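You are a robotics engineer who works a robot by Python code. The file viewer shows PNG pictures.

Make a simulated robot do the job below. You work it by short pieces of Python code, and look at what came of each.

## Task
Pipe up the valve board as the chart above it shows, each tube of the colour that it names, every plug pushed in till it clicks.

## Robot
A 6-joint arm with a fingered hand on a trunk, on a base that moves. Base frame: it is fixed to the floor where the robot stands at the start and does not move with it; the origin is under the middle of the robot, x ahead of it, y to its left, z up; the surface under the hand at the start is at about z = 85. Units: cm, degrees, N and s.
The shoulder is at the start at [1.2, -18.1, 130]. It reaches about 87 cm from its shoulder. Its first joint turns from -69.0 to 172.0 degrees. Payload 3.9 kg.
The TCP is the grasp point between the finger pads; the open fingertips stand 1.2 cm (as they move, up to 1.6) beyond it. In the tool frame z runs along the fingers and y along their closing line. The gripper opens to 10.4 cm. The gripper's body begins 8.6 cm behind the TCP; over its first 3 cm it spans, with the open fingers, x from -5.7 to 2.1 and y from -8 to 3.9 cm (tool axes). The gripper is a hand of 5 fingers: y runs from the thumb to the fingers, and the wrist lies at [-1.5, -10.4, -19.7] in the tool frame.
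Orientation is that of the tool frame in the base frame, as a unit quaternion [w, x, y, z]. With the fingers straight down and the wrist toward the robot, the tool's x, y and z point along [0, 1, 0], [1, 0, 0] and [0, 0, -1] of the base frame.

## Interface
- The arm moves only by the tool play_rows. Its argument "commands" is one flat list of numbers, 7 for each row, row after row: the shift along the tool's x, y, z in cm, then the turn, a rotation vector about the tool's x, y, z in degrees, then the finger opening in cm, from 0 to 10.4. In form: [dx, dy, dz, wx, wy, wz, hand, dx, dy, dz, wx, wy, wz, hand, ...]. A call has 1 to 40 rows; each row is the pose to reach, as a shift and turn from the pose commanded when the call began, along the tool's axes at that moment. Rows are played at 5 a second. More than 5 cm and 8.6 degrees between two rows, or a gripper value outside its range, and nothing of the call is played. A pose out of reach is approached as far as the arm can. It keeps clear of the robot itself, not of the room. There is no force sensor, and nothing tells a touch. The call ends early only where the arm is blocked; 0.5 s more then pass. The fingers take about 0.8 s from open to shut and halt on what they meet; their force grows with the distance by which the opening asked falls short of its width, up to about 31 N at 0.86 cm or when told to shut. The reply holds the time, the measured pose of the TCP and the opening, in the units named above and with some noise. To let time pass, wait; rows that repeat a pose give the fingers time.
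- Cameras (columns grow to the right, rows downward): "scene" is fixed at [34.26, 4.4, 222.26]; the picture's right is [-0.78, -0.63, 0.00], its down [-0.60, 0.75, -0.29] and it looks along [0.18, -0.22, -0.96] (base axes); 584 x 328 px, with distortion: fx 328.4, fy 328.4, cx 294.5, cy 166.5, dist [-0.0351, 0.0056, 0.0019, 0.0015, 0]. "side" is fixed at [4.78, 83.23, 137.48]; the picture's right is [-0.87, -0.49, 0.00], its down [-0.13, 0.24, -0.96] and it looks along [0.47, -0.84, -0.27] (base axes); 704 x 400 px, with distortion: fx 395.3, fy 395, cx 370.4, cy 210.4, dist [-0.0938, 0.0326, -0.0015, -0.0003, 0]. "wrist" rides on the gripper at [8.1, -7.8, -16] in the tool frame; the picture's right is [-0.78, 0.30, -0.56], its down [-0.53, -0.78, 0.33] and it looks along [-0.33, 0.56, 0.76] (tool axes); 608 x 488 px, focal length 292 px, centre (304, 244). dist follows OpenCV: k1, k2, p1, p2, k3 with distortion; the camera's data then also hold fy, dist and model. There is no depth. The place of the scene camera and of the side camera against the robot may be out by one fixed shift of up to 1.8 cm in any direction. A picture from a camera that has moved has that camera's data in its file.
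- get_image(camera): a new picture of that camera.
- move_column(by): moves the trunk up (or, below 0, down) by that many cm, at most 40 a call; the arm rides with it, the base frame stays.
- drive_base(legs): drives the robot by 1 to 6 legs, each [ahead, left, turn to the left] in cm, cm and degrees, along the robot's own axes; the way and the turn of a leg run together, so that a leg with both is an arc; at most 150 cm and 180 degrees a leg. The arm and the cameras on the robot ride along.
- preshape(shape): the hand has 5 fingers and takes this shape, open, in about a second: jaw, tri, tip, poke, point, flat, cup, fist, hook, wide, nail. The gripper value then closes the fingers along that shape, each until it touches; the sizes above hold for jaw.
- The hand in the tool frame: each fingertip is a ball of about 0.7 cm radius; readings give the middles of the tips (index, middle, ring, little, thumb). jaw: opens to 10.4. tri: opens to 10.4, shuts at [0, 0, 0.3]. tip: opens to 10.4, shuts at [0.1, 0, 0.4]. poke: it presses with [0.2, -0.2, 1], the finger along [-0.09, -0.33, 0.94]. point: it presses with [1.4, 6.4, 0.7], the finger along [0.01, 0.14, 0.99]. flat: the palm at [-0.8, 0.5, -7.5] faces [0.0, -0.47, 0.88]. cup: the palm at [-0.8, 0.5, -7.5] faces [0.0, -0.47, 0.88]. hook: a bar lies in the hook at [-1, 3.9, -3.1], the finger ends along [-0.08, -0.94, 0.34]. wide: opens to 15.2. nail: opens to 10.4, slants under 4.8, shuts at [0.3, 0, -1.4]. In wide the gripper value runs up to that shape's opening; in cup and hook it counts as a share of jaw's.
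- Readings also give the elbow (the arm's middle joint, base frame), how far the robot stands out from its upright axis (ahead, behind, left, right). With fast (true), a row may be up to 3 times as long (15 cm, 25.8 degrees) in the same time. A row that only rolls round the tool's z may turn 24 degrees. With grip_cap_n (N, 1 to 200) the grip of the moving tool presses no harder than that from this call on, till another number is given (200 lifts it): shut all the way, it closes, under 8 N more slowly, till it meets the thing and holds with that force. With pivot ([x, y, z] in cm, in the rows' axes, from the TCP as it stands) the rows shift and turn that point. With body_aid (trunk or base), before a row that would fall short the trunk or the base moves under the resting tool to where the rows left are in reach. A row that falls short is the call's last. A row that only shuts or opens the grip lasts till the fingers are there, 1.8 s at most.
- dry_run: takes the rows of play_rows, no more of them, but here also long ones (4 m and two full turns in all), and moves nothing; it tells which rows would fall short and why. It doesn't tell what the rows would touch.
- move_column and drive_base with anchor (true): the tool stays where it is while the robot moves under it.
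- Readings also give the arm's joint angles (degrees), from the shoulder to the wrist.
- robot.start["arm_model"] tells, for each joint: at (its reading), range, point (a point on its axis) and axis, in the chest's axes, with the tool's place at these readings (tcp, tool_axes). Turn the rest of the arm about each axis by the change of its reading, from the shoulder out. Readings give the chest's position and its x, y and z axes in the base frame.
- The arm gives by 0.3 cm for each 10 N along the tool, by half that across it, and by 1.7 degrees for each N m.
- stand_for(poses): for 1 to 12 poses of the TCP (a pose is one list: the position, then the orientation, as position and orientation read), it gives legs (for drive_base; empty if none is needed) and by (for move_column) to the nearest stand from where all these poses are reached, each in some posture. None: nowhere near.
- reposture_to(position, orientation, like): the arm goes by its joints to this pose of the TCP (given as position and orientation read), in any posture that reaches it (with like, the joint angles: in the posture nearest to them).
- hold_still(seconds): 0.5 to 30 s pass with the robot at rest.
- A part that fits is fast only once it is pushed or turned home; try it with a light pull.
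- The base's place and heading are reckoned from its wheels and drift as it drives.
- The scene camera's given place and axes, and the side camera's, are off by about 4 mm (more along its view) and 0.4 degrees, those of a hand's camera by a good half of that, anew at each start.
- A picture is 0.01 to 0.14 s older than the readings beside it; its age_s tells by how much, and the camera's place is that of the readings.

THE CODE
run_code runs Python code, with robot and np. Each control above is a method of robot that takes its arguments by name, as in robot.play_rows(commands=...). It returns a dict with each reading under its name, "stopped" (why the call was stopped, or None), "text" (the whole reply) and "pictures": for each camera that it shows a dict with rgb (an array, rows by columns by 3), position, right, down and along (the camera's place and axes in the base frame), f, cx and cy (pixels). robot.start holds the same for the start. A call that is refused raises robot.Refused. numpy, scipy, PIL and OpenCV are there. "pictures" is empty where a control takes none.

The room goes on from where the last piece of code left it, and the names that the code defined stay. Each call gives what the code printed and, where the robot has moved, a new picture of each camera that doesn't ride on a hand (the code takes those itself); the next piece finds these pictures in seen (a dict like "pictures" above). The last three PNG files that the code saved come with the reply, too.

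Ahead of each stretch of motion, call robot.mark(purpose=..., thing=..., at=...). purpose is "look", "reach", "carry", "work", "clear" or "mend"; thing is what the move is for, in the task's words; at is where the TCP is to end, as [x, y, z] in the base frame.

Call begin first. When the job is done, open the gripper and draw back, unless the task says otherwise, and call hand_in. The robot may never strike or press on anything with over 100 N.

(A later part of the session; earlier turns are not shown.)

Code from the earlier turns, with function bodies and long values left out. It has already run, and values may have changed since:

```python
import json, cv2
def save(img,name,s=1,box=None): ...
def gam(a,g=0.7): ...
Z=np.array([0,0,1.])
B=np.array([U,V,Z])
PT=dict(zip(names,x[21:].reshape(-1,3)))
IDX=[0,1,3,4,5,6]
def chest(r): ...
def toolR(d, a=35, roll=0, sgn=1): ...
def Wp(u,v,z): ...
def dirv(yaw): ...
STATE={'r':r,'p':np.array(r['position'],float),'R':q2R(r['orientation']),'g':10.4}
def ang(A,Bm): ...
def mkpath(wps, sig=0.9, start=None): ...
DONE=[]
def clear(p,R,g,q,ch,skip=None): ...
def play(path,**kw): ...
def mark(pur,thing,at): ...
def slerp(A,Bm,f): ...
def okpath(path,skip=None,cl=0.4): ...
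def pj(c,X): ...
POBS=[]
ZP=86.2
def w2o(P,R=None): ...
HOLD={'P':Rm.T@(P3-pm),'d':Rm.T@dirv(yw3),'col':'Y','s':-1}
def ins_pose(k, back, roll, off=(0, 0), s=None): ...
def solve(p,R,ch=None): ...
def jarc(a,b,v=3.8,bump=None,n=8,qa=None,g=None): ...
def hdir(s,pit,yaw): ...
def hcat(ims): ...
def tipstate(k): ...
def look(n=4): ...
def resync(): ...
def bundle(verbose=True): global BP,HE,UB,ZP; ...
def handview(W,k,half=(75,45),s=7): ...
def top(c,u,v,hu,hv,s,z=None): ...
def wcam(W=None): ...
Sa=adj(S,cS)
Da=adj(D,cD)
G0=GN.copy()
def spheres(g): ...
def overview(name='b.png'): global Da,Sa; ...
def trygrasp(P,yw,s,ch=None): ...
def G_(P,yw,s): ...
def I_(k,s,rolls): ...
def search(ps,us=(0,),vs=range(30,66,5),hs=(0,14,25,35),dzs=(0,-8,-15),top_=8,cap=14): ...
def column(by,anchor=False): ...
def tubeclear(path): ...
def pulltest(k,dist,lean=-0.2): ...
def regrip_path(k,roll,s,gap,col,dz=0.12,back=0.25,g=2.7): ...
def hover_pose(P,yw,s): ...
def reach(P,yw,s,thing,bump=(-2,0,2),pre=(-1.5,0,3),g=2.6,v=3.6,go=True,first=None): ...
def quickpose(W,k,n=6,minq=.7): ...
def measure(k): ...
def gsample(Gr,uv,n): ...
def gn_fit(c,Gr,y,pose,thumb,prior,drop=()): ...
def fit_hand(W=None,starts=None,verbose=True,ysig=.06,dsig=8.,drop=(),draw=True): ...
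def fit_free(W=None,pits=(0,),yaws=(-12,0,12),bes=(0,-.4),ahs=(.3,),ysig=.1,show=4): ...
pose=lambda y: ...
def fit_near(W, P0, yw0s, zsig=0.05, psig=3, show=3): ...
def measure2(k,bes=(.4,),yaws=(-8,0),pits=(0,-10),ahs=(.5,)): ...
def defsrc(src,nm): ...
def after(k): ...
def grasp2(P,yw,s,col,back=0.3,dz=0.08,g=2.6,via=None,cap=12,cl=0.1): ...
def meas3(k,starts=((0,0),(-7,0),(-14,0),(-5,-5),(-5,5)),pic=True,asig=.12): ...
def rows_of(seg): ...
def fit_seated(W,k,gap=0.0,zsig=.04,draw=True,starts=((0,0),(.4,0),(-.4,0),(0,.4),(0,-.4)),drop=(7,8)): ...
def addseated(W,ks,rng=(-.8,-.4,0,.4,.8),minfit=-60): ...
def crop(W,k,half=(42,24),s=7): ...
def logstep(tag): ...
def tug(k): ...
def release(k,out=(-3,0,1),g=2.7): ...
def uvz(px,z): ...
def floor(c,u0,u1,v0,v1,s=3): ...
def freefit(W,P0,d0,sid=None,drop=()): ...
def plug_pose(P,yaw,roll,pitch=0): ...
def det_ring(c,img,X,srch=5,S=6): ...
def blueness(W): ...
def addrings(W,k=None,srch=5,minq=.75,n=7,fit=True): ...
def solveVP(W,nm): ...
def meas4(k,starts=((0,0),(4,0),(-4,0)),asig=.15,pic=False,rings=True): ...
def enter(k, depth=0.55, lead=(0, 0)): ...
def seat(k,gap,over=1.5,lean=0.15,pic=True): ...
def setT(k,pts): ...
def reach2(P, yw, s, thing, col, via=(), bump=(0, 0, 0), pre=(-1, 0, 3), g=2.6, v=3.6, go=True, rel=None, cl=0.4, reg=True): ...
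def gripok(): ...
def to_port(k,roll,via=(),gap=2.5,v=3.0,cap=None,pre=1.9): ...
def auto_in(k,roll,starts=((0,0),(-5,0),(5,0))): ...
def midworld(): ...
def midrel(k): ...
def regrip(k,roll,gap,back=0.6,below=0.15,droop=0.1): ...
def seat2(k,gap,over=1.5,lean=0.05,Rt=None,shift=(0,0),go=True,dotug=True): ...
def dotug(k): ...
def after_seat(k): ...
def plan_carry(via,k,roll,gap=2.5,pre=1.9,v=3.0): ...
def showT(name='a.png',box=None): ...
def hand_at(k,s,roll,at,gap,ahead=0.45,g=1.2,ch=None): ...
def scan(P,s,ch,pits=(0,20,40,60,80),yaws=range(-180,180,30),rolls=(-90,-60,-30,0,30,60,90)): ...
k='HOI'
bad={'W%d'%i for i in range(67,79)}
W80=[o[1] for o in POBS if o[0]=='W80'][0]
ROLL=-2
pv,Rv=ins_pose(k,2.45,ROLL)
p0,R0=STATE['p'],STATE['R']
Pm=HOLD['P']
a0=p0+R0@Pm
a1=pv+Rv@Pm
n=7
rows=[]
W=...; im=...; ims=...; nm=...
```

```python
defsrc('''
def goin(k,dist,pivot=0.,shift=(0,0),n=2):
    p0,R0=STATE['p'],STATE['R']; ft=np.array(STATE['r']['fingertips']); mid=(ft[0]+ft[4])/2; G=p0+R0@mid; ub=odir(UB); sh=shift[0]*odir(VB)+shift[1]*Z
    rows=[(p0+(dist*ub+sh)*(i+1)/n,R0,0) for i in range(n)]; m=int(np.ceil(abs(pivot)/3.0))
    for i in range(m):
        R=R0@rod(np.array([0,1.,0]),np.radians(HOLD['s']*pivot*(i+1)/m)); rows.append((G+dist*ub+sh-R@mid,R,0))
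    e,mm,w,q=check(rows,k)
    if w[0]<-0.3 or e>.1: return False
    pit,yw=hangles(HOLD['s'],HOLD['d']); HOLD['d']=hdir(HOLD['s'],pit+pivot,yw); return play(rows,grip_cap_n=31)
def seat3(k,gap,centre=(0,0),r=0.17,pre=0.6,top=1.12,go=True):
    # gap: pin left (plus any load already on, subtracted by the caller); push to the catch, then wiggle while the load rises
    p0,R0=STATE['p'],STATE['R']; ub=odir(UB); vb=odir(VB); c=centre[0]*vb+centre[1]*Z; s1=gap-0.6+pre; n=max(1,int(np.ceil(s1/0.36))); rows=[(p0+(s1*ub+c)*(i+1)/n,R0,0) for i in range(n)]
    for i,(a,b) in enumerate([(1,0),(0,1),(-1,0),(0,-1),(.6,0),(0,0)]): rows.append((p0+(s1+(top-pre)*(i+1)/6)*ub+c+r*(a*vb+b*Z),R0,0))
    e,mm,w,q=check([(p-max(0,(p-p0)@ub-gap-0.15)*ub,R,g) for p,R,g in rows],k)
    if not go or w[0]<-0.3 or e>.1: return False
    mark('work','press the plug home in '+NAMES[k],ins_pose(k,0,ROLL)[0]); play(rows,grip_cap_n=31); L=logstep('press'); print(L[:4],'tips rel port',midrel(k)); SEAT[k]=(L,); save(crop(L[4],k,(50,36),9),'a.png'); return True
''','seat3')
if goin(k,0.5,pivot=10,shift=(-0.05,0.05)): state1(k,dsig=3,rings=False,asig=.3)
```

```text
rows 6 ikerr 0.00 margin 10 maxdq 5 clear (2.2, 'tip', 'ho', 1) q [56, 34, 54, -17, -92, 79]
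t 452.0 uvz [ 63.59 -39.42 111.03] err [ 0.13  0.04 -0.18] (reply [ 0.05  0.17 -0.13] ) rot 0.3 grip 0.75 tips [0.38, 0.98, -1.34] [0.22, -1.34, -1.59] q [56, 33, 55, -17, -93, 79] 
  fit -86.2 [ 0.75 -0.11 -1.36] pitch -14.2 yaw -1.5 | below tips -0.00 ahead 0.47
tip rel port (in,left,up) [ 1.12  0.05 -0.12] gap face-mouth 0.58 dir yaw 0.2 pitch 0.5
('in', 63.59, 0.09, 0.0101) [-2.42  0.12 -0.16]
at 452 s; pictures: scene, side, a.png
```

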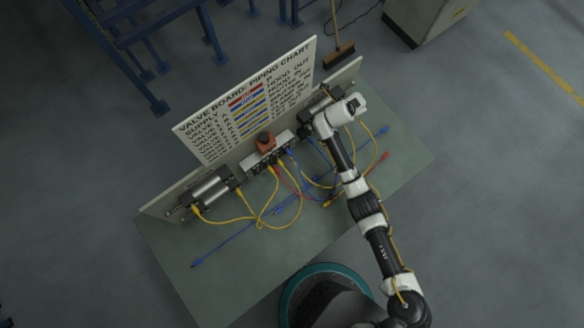

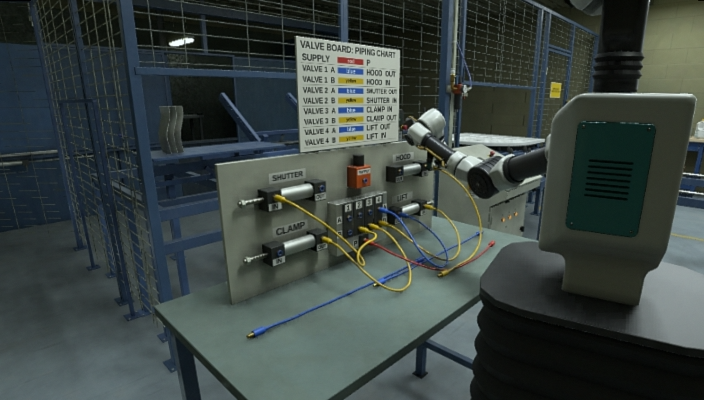

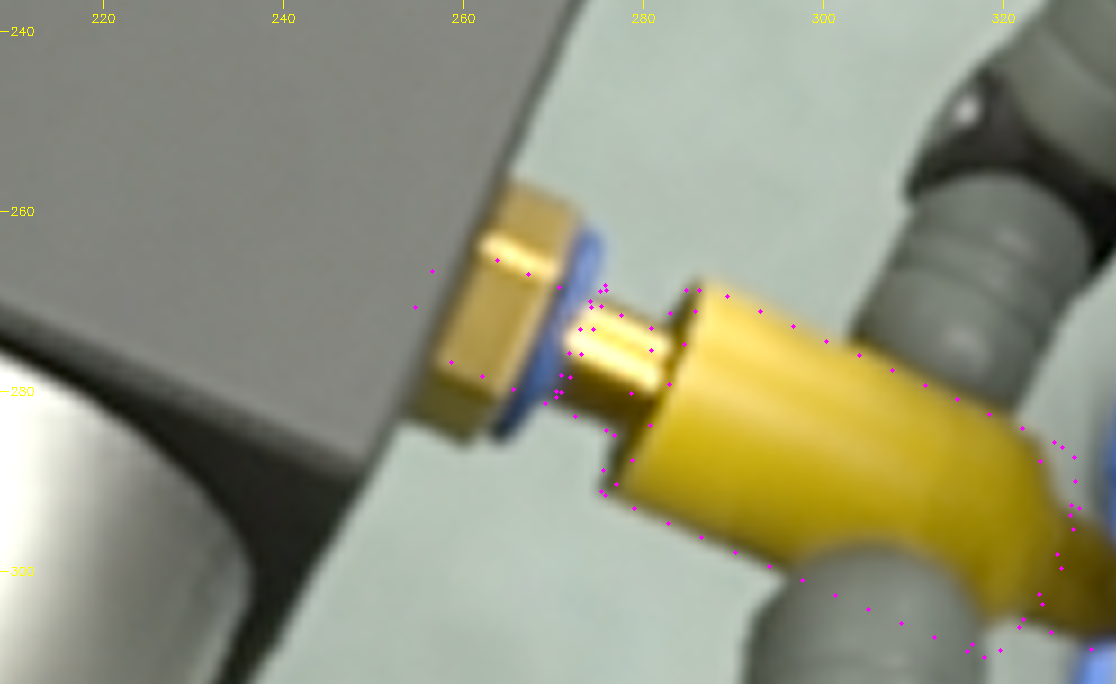

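```python
print(seat3(k,0.8,centre=(0,0.1)))
```

```text
rows 9 ikerr 0.01 margin 17 maxdq 3 clear (1.4, 'tip', 'ho', 4) q [59, 33, 49, -19, -89, 79]
t 454.1 uvz [ 64.   -39.58 111.33] err [-0.78 -0.12  0.02] (reply [-0.91 -0.05 -0.05] ) rot 0.4 grip 0.74 tips [0.28, 1.03, -1.26] [0.02, -1.2, -1.66] q [58, 32, 50, -19, -90, 79] 
('press', 64.91, -0.85, 0.0065) tips rel port [-2.16 -0.12  0.11]
True
at 454 s; pictures: scene, side, a.png
```

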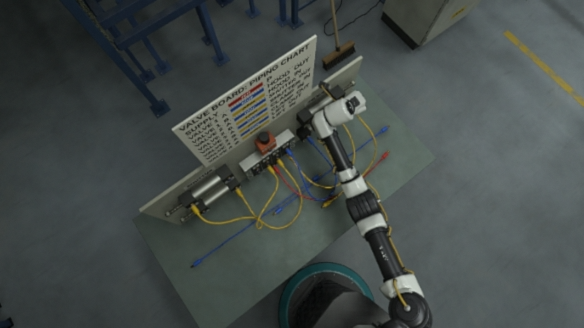

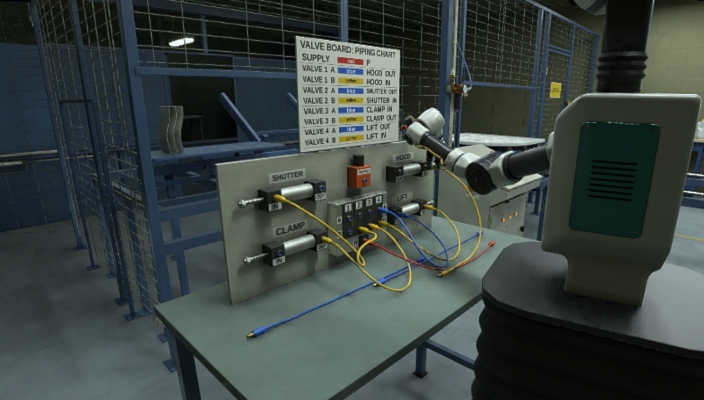

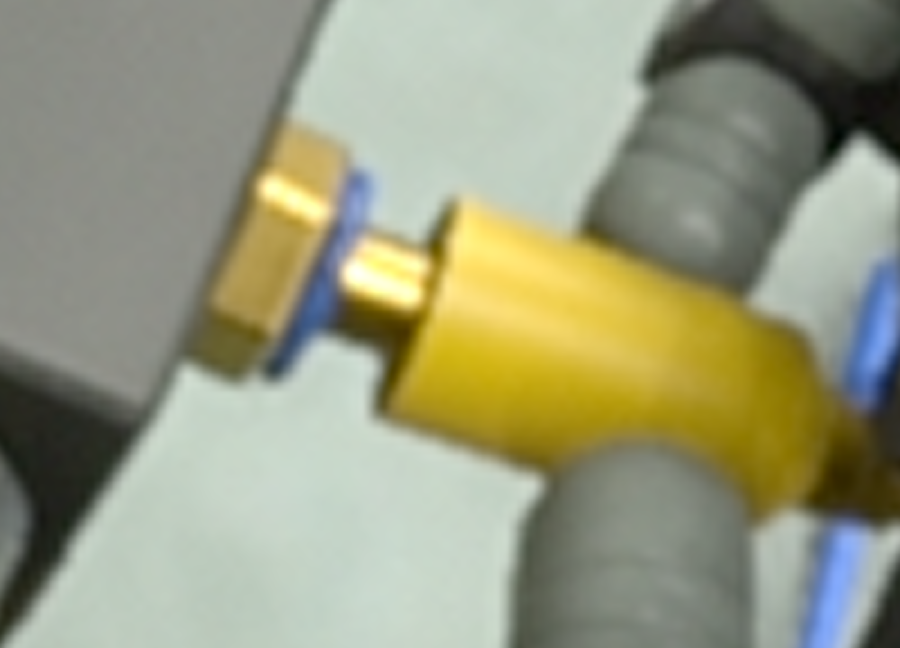

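```python
defsrc('''
def wiggle(k,centre,add=0.35,r=0.15,seq=((0,0),(1,0),(0,-1),(-.6,0),(0,1),(0,0))):
    p0,R0=STATE['p'],STATE['R']; ub=odir(UB); vb=odir(VB); c=centre[0]*vb+centre[1]*Z
    rows=[(p0+add*(i+1)/len(seq)*ub+c+r*(a*vb+b*Z),R0,0) for i,(a,b) in enumerate(seq)]
    play(rows,grip_cap_n=31); L=logstep('press'); print(L[:4],'tips rel port',midrel(k)); SEAT[k]=(L,); save(crop(L[4],k,(50,36),9),'a.png')
''','wiggle')
wiggle(k,(0.24,-0.12),add=0.3)
```

```text
t 455.4 uvz [ 64.55 -39.36 111.28] err [-0.54 -0.13  0.09] (reply [-0.62 -0.19  0.03] ) rot 0.4 grip 0.74 tips [0.28, 1.03, -1.26] [0.13, -1.17, -1.65] q [59, 32, 49, -20, -90, 79] 
('press', 65.21, -0.58, 0.0074) tips rel port [-1.56  0.09  0.06]
at 455 s; pictures: scene, side, a.png
```

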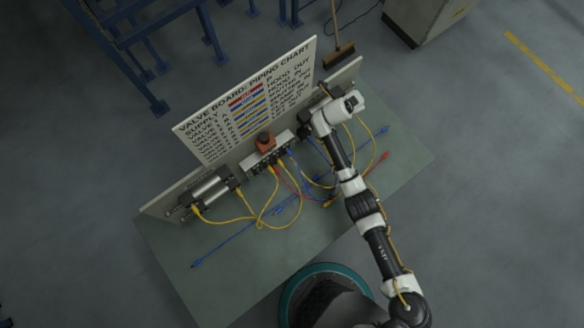

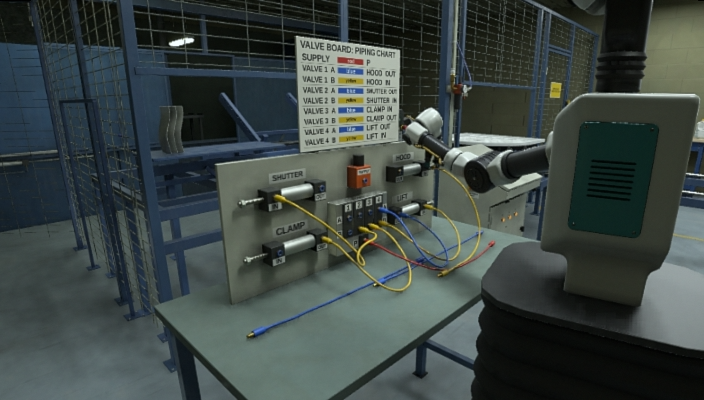

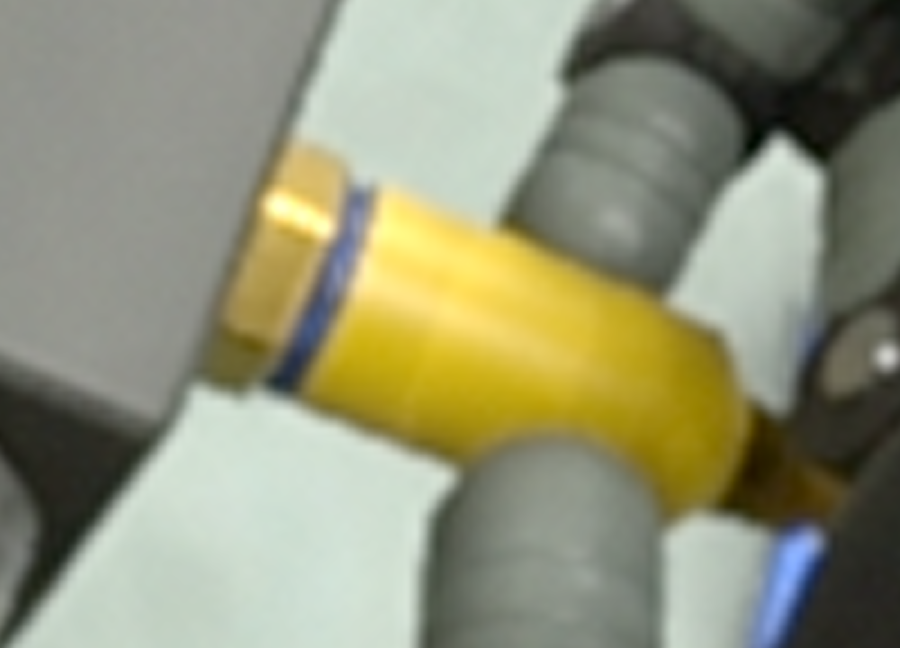

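```python
dotug(k); overview(); save(hcat([top(Sa,44,-14,9,12,36),cv2.resize(gam(Da['rgb'][235:295,405:485]).astype(np.uint8),None,fx=10,fy=10,interpolation=cv2.INTER_CUBIC)]),'c.png')
```

```text
t 456.1 uvz [ 64.29 -39.27 111.06] err [ 0.17 -0.05 -0.13] (reply [ 0.19 -0.03  0.07] ) rot 0.3 grip 0.74 tips [0.28, 1.03, -1.26] [0.22, -1.18, -1.63] q [57, 32, 53, -19, -91, 79] 
('tug', 64.25, 0.18, 0.01)
at 456 s; pictures: scene, side, a.png, b.png, c.png
```

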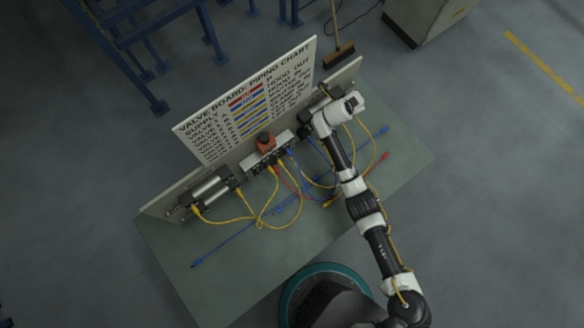

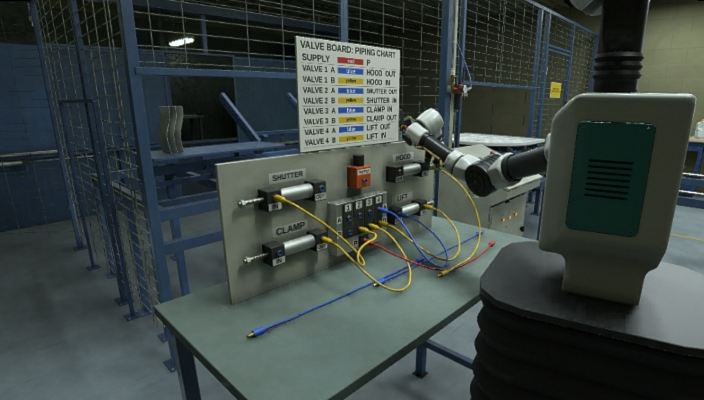

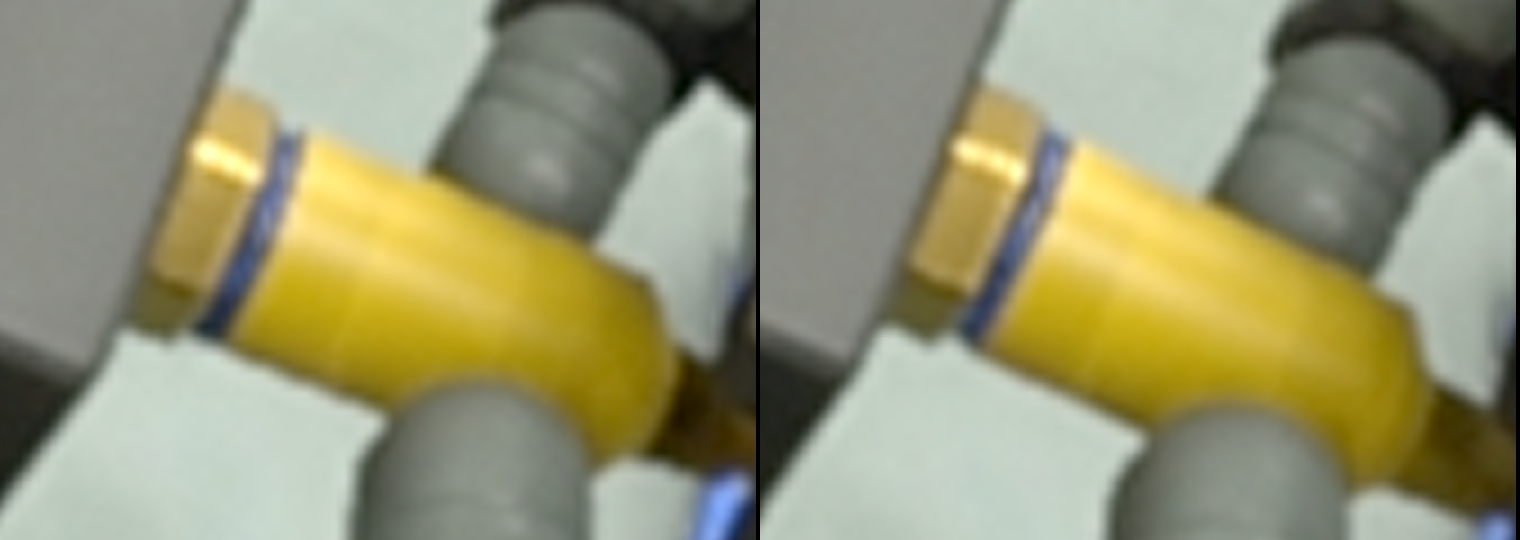

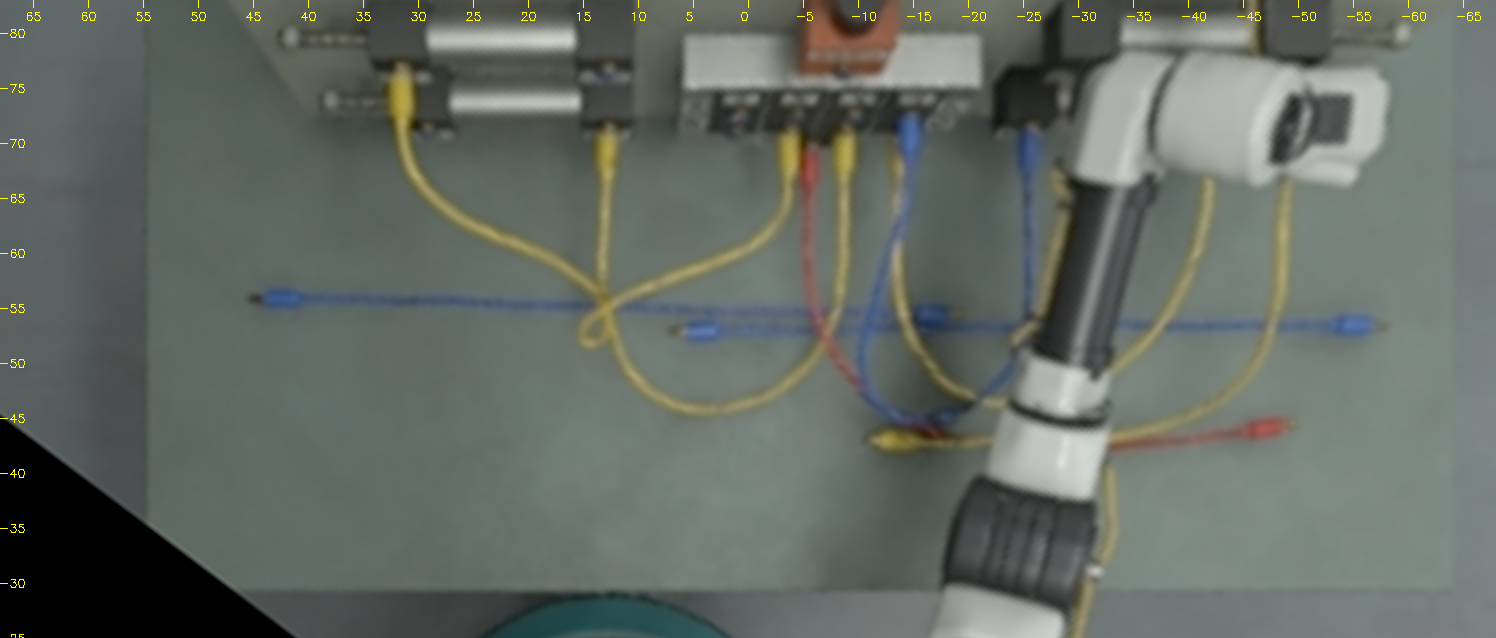

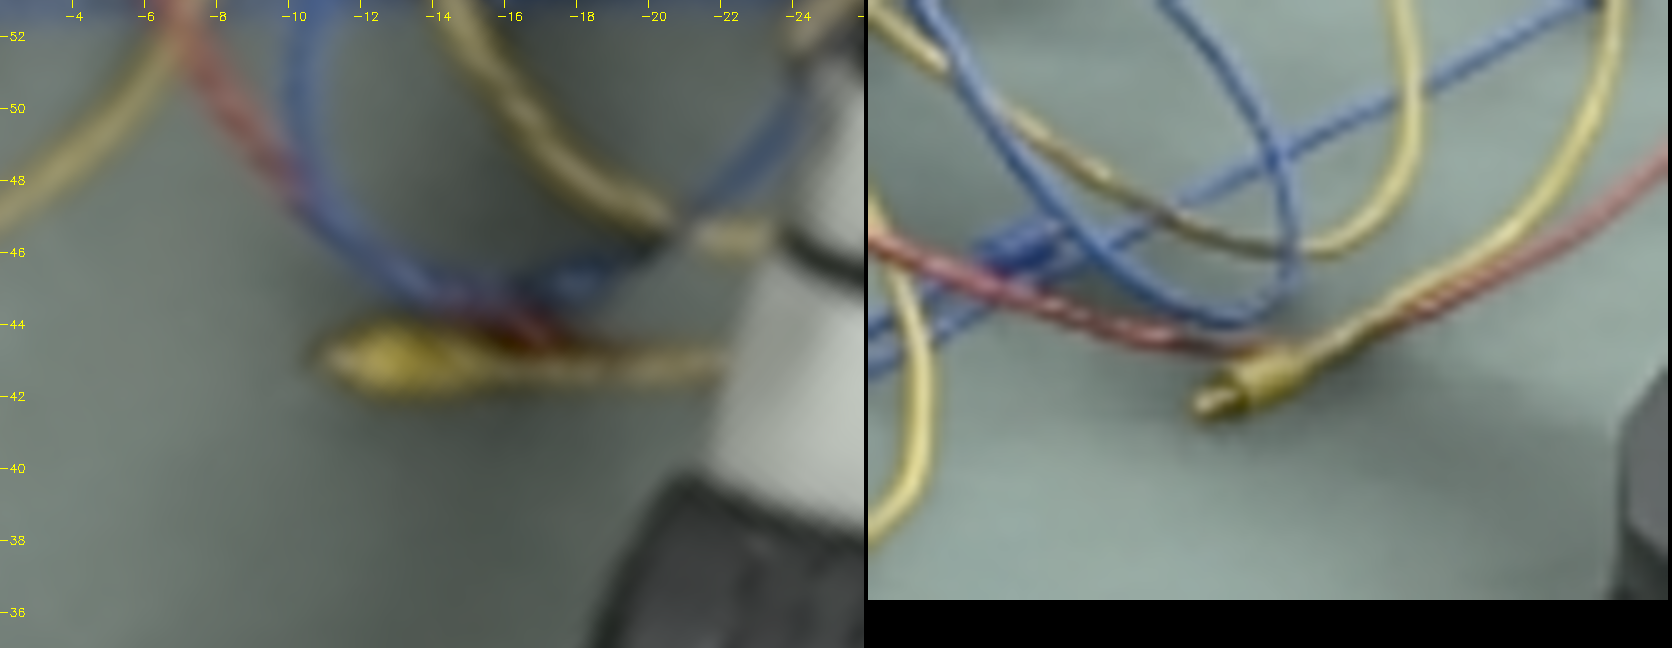

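```python
if 'HOI' not in DONE: DONE.append('HOI')
T3=Wp(43.1,-13.4,ZP)
o=search([G_(T3,90,1),G_(Wp(39,-13,ZP),100,1),G_(Wp(39,-13,ZP),90,1),I_('1B',1,[14])],us=(-8,-4,0),vs=range(8,42,4),hs=(0,12,25,35),dzs=(0,5,-8),top_=12)
```

```text
(np.float64(57.0), (0, 32, 0, 5), [29, 26, 23, 18])
(np.float64(57.0), (0, 28, 0, 5), [34, 27, 25, 18])
(np.float64(56.8), (0, 36, 0, 5), [21, 22, 23, 17])
(np.float64(56.8), (-4, 16, 12, 5), [30, 21, 20, 14])
(np.float64(56.7), (0, 40, 0, 0), [20, 20, 15, 19])
(np.float64(56.1), (0, 24, 0, 5), [37, 30, 30, 13])
(np.float64(55.0), (0, 24, 0, 0), [29, 18, 14, 12])
(np.float64(54.5), (-4, 12, 12, 0), [28, 13, 19, 13])
(np.float64(54.0), (-4, 12, 12, 5), [35, 31, 29, 11])
(np.float64(53.3), (0, 36, 0, 0), [23, 18, 11, 21])
(np.float64(53.1), (-4, 28, 0, 0), [35, 28, 25, 10])
(np.float64(52.7), (0, 12, 12, 5), [29, 20, 21, 10])
at 456 s; pictures: none, as the robot has not moved
```

```python
for roll in (8,14,20):
    for at,gap in ((28,3),(20,3),(20,-.2),(12,-.2)): hand_at('1B',1,roll,at,gap)
for P,yw in ((T3,90),(Wp(39,-13,ZP),90),(Wp(39,-13,ZP),100),(Wp(39.5,-13,ZP),110)): trygrasp(P,yw,1)
setT('B3',[[64.5,-22.1,97.5],[58,-22.3,96],[52,-22.5,92.5],[47,-20,88.5],[44.5,-15,87.2],[46.5,-10.3,89.5],[51,-8.7,94.5],[57,-10,99.5],[64.5,-11.5,101.4]])
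box=((280,120,400,240),(380,150,500,290)); showT(box=box,s=7,keys=['B3','R'])
```

```text
1B 1 roll 8 at 28 gap 3 m 12 (1.7, 'ipip', '2B') {'Y1': (-0.5, 'mpip')}
1B 1 roll 8 at 20 gap 3 m 13 (1.4, 'cam', 'sh') {'Y1': (-0.2, 'mpip')}
1B 1 roll 8 at 20 gap -0.2 m 15 (-0.4, 'mpip', '2B') {'Y1': (-0.0, 'lpip')}
1B 1 roll 8 at 12 gap -0.2 m 16 (-0.4, 'cam', 'board') {'Y1': (0.4, 'mpip')}
1B 1 roll 14 at 28 gap 3 m 13 (1.6, 'ipip', '2B') {'Y1': (-0.7, 'mpip')}
1B 1 roll 14 at 20 gap 3 m 15 (1.3, 'ipip', '2B') {'Y1': (-0.5, 'mpip')}
1B 1 roll 14 at 20 gap -0.2 m 16 (-0.5, 'mpip', '2B') {'Y1': (-0.3, 'lpip')}
1B 1 roll 14 at 12 gap -0.2 m 17 (-0.5, 'mpip', '2B') {'Y1': (0.1, 'mpip')}
1B 1 roll 20 at 28 gap 3 m 15 (1.5, 'ipip', '2B') {'Y1': (-0.7, 'mpip')}
1B 1 roll 20 at 20 gap 3 m 16 (1.2, 'ipip', '2B') {'Y1': (-0.8, 'mpip')}
1B 1 roll 20 at 20 gap -0.2 m 18 (-0.6, 'ipip', '2B') {'Y1': (-0.6, 'lpip')}
1B 1 roll 20 at 12 gap -0.2 m 16 (-0.6, 'mpip', '2B') {'Y1': (-0.2, 'rpip')}
  grasp [ 43.1  -13.4   85.87] 90 1 25 4 (0.7, 'lpip', 'table') [-28, 53, 111, 50, -31, 37]
  grasp [ 39.   -13.    85.87] 90 1 16 -9 (0.7, 'lpip', 'table') [-39, 57, 116, 38, -22, 50]
  grasp [ 39.   -13.    85.87] 100 1 16 -9 (0.7, 'lpip', 'table') [-37, 63, 114, 63, -21, 26]
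  grasp [ 39.5  -13.    85.87] 110 1 20 -9 (0.7, 'lpip', 'table') [-30, 64, 110, 86, -30, 0]
at 456 s; pictures: a.png
```

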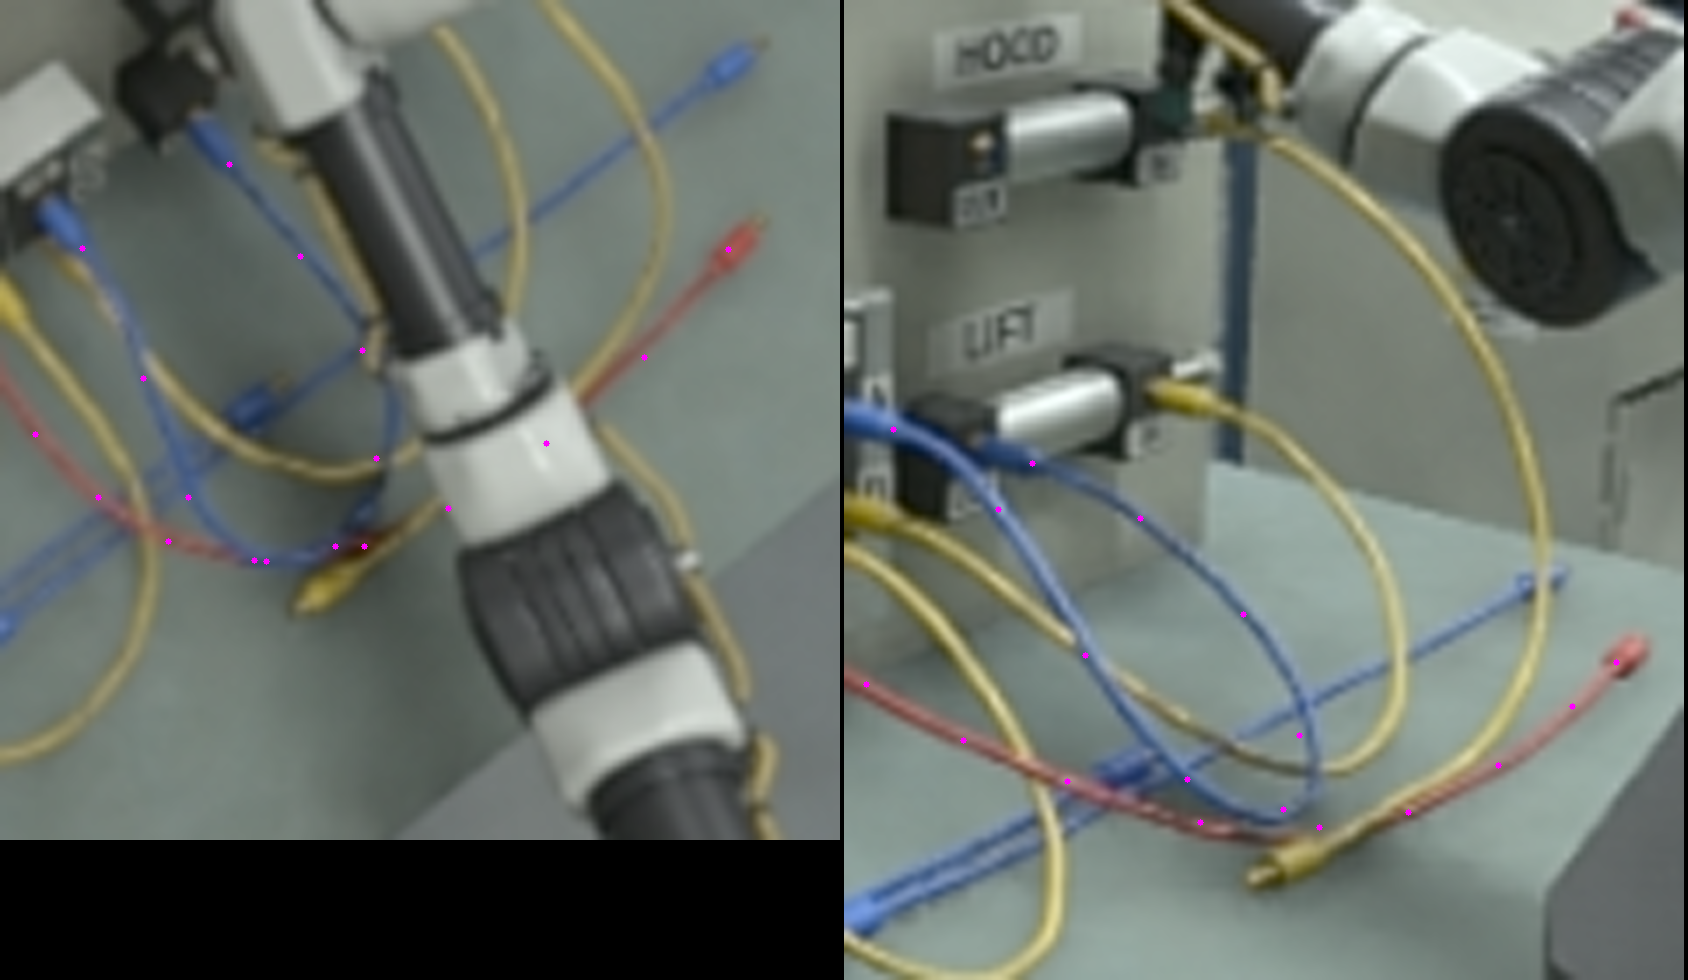

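```python
ch0=chest(STATE['r']); chU=(ch0[0]+4.5*Z,ch0[1])
def nudge_pose(u,v,z,yaw=90,at=15,g=3.0):
    R=toolR(dirv(yaw),at,0,1); return w2o(Wp(u,v,z)-R@spheres(g)[0,:3],R)
for ch in (ch0,chU):
    for a in [(44.3,-11.2,91),(44.3,-11.2,86),(39.8,-12.6,86),(39.8,-12.6,88)]:
        p,R=nudge_pose(*a); q,m=solve(p,R,ch); print(a,int(m),clear(p,R,3,q,ch),np.round(q[IDX]).astype(int).tolist())
    for P,yw in ((Wp(38.7,-13.5,ZP),95),(Wp(38.7,-13.5,ZP),105)): trygrasp(P,yw,1,ch)
    for at,gap in ((28,3),(20,-.2),(12,-.2)):
        R=toolR(UB,at,14,1); p,R=w2o(PT['1B']-(gap+1.8)*UB-R@G0,R); q,m=solve(p,R,ch); print('1B',at,gap,int(m),np.round(q[IDX]).astype(int).tolist())
tubeclear([nudge_pose(44.3,-11.2,86)+(3.0,)])
```

```text
(44.3, -11.2, 91) 19 (6.4, 'mdip', 'table') [-29, 54, 125, 27, -48, 53]
(44.3, -11.2, 86) 26 (1.4, 'mdip', 'table') [-24, 40, 118, 27, -49, 39]
(39.8, -12.6, 86) 22 (1.4, 'mdip', 'table') [-38, 50, 122, 20, -38, 53]
(39.8, -12.6, 88) 20 (3.4, 'mdip', 'table') [-43, 59, 124, 15, -35, 65]
  grasp [ 38.7  -13.5   85.87] 95 1 13 -9 (0.7, 'lpip', 'table') [-40, 62, 115, 49, -18, 41]
  grasp [ 38.7  -13.5   85.87] 105 1 15 -9 (0.7, 'lpip', 'table') [-37, 67, 113, 78, -21, 12]
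1B 28 3 13 [34, -9, 76, -38, -91, 112]
1B 20 -0.2 16 [44, -6, 61, -32, -93, 110]
1B 12 -0.2 17 [49, -5, 53, -29, -97, 106]
(44.3, -11.2, 91) 25 (6.4, 'mdip', 'table') [-24, 41, 119, 27, -49, 40]
(44.3, -11.2, 86) 33 (1.4, 'mdip', 'table') [-21, 33, 110, 27, -46, 30]
(39.8, -12.6, 86) 29 (1.4, 'mdip', 'table') [-32, 39, 115, 23, -39, 38]
(39.8, -12.6, 88) 25 (3.4, 'mdip', 'table') [-35, 43, 118, 22, -39, 44]
  grasp [ 38.7  -13.5   85.87] 95 1 21 8 (0.7, 'lpip', 'table') [-32, 50, 108, 59, -27, 20]
  grasp [ 38.7  -13.5   85.87] 105 1 26 7 (0.7, 'lpip', 'table') [-28, 53, 105, 78, -32, -1]
1B 28 3 14 [31, -9, 71, -37, -85, 116]
1B 20 -0.2 16 [42, -6, 55, -32, -87, 113]
1B 12 -0.2 16 [48, -5, 47, -29, -91, 110]
tubes {'Y1': (17.6, 'imcp', 0), 'Y2': (6.4, 'ipip', 0), 'R': (-0.4, 'mpip', 0), 'Y4': (2.5, 'lpip', 0), 'B3': (-0.6, 'lpip', 0)}
at 456 s; pictures: none, as the robot has not moved
```

```python
setT('Y3',[[64.5,-37.1,112.6],[58,-37.3,111.3],[52,-37.8,107],[47.5,-38,101],[44.5,-36.5,94],[43.2,-32,88.5],[42.8,-25,86.3],[42.9,-17,86]])
showT(box=box,s=7,keys=['Y3'])
r1,w0=release('HOI',out=(-4,1,0)); path=r1+mkpath(list(w0),sig=0.85,start=r1[-1]); tubeclear(path[4:])
if okpath(path,'HOI',-0.1):
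    mark('clear','yellow plug in HOOD IN',w0[-1][0]); play(path,grip_cap_n=10); column(4.5)
    pn,Rn=nudge_pose(44.0,-10.6,90.3)
    for bump in [(0,8,3),(-2,10,0)]:
        w=jarc((STATE['p'],STATE['R'],2.7),(pn+2*Z,Rn,3.0),3.8,bump=B.T@np.array(bump,float))+[(pn,Rn,3.0,2.0)]; path=mkpath(w,sig=.85); tubeclear(path); print(okpath(path),np.array([B@p for p,R,g in path[::3]]).round(0).tolist()); qs(path,3)
```

```text
tubes {'Y1': (30.5, 'w6', 0), 'Y2': (28.3, 'w6', 0), 'R': (33.0, 'lpip', 4), 'Y4': (15.5, 'ttip', 0), 'B3': (19.0, 'tip', 0), 'Y3': (1.6, 'itip', 0)}
rows 9 ikerr 0.00 margin 12 maxdq 7 clear (1.4, 'tip', 'ho', 0) q [49, 37, 70, -12, -103, 78]
t 458.5 uvz [ 59.75 -38.05 113.71] err [-0.09  0.07 -0.07] (reply [-0.1  -0.07 -0.04] ) rot 0.3 grip 2.79 tips [0.3, 2.11, -1.37] [0.2, -2.22, -1.52] q [49, 36, 71, -13, -103, 78] 
column [-1.51, 12.17, 134.47] tcp [ 59.96 -38.03 118.2 ] 
tubes {'Y1': (13.3, 'itip', 10), 'Y2': (7.0, 'itip', 12), 'R': (2.7, 'itip', 16), 'Y4': (3.1, 'itip', 11), 'B3': (1.5, 'itip', 16), 'Y3': (4.9, 'itip', 2)}
rows 17 ikerr 0.01 margin 13 maxdq 8 clear (4.0, 'itip', 'HOI', 2) q [-24, 39, 118, 26, -50, 37]
True [[60.0, -38.0, 118.0], [60.0, -32.0, 114.0], [58.0, -23.0, 107.0], [53.0, -17.0, 100.0], [45.0, -14.0, 93.0], [40.0, -12.0, 89.0]]
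[[49, 36, 70, -13, -102, 78], [38, 33, 83, -11, -99, 70], [24, 28, 97, -7, -91, 59], [7, 28, 110, 4, -80, 49], [-15, 37, 119, 20, -61, 44], [-24, 39, 118, 26, -50, 38]]
tubes {'Y1': (12.7, 'itip', 10), 'Y2': (6.2, 'itip', 11), 'R': (2.7, 'itip', 16), 'Y4': (2.4, 'itip', 11), 'B3': (1.5, 'itip', 16), 'Y3': (4.6, 'itip', 2)}
rows 17 ikerr 0.01 margin 13 maxdq 8 clear (3.9, 'itip', 'HOI', 2) q [-24, 39, 118, 26, -50, 37]
True [[60.0, -38.0, 118.0], [59.0, -31.0, 113.0], [57.0, -23.0, 105.0], [52.0, -16.0, 98.0], [45.0, -13.0, 92.0], [40.0, -12.0, 89.0]]
[[49, 36, 70, -13, -102, 78], [36, 33, 85, -11, -100, 73], [21, 25, 99, -11, -92, 62], [5, 23, 109, -3, -80, 50], [-15, 33, 118, 17, -63, 43], [-24, 39, 118, 26, -50, 38]]
at 460 s; pictures: scene, side, a.png
```

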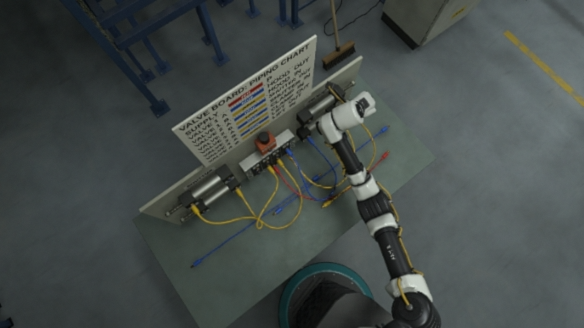

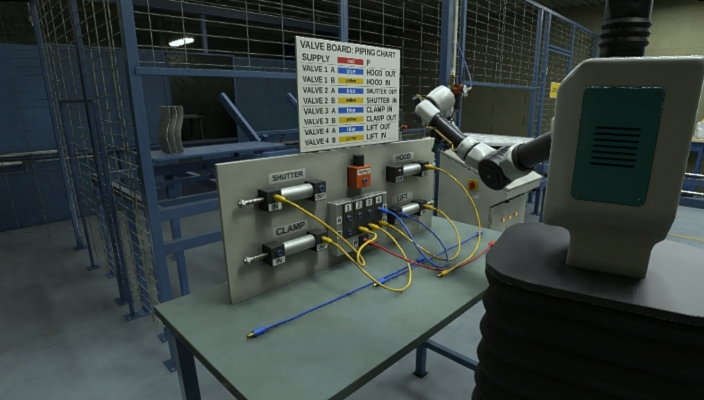

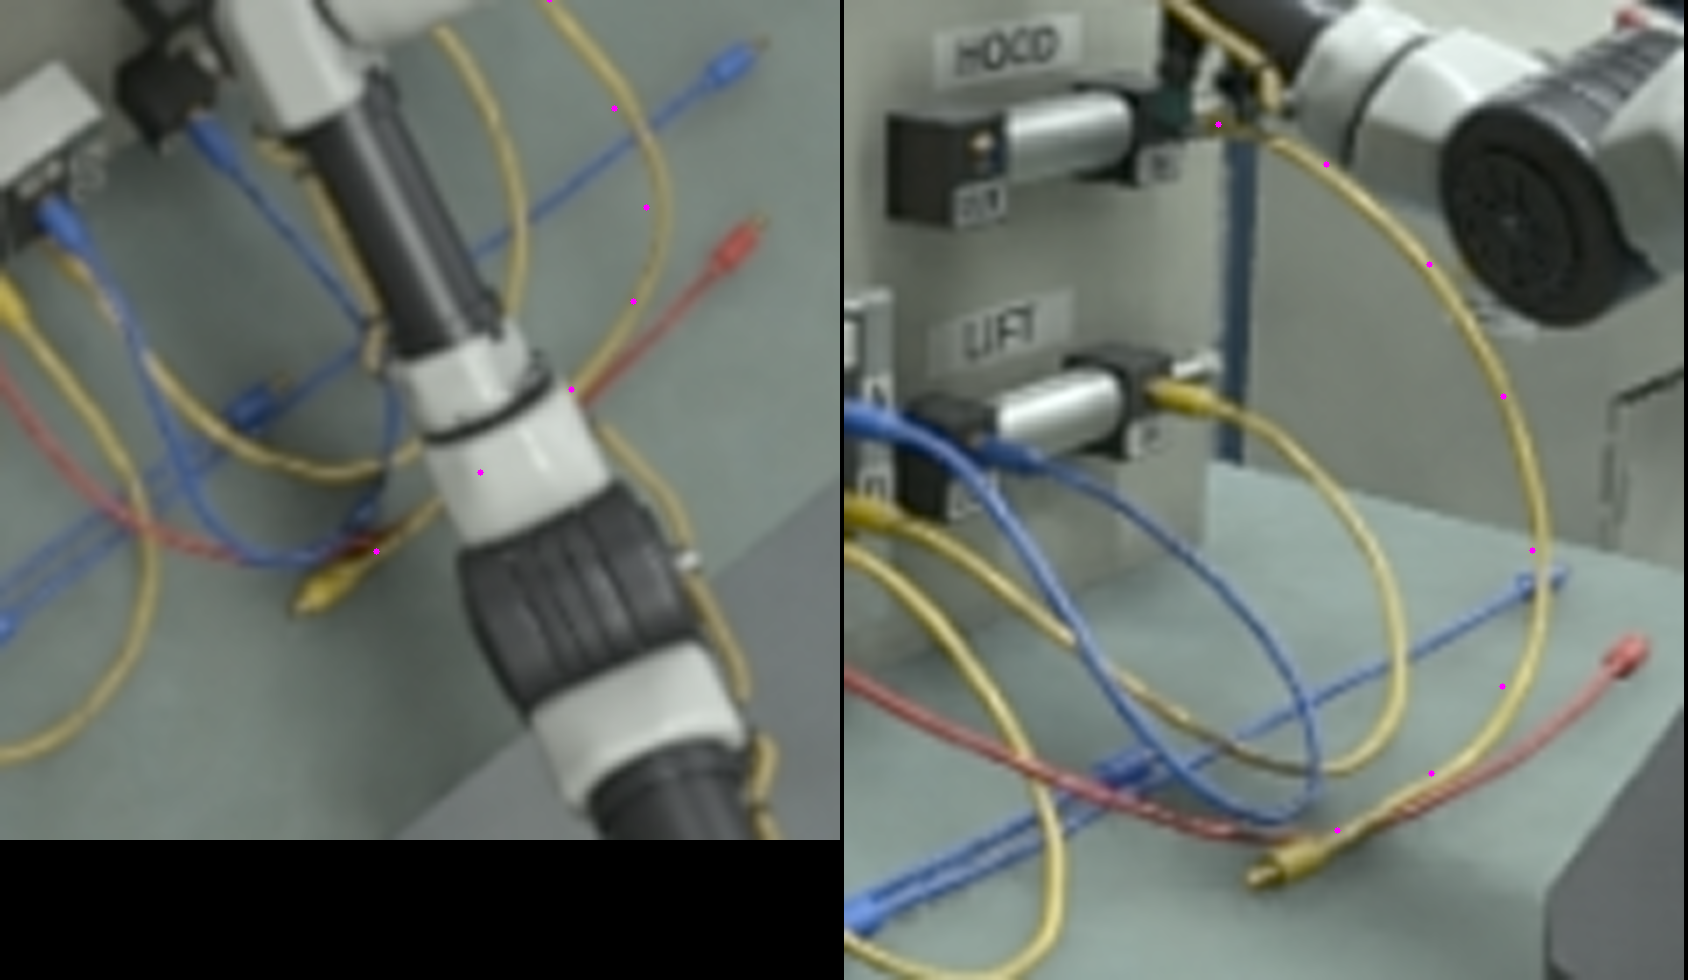

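```python
w=jarc((STATE['p'],STATE['R'],2.7),(pn+2*Z,Rn,3.0),3.8,bump=B.T@np.array([-2,7,4.]))+[(pn,Rn,3.0,2.0)]; path=mkpath(w,sig=.85); tubeclear(path)
if okpath(path):
    mark('reach','free plug of the yellow tube for VALVE 1 B',pn); play(path); W=look(6)
    P2,yw2,im=fit_near(W,T3,(89,),zsig=.1,psig=5); c=wcam(W); g_=gam(W['rgb']).astype(np.uint8).copy()
    for a in [(44.3,-11.2,86)]+[(44.3,-11.2,z) for z in (87,88,89)]: cv2.circle(g_,tuple(np.round(pj(c,Wp(*a))[0]).astype(int)),2,(255,0,255),-1)
    save(hcat([cv2.resize(g_[150:400,150:450],None,fx=3,fy=3,interpolation=cv2.INTER_CUBIC),im]),'a.png'); overview()
```

```text
tubes {'Y1': (14.5, 'ipip', 11), 'Y2': (7.4, 'ipip', 16), 'R': (2.7, 'itip', 16), 'Y4': (4.2, 'itip', 11), 'B3': (1.5, 'itip', 16), 'Y3': (5.1, 'itip', 2)}
rows 17 ikerr 0.01 margin 13 maxdq 8 clear (4.4, 'itip', 'HOI', 2) q [-24, 39, 118, 26, -50, 37]
t 463.9 uvz [ 40.41 -12.11  89.03] err [-0.08  0.34  0.2 ] (reply [-0.2   0.14  0.19] ) rot 0.3 grip 2.98 tips [0.19, 2.19, -1.33] [0.2, -2.22, -1.52] q [-24, 38, 119, 25, -51, 38] 
 -75.1 [ 43.2  -13.05  85.89] [-7.31 85.69]
 -74.6 [ 43.19 -13.01  85.89] [-6.99 84.8 ]
 -33.8 [ 43.27 -14.01  85.91] [ 4.42 95.08]
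at 464 s; pictures: scene, side, a.png, b.png
```

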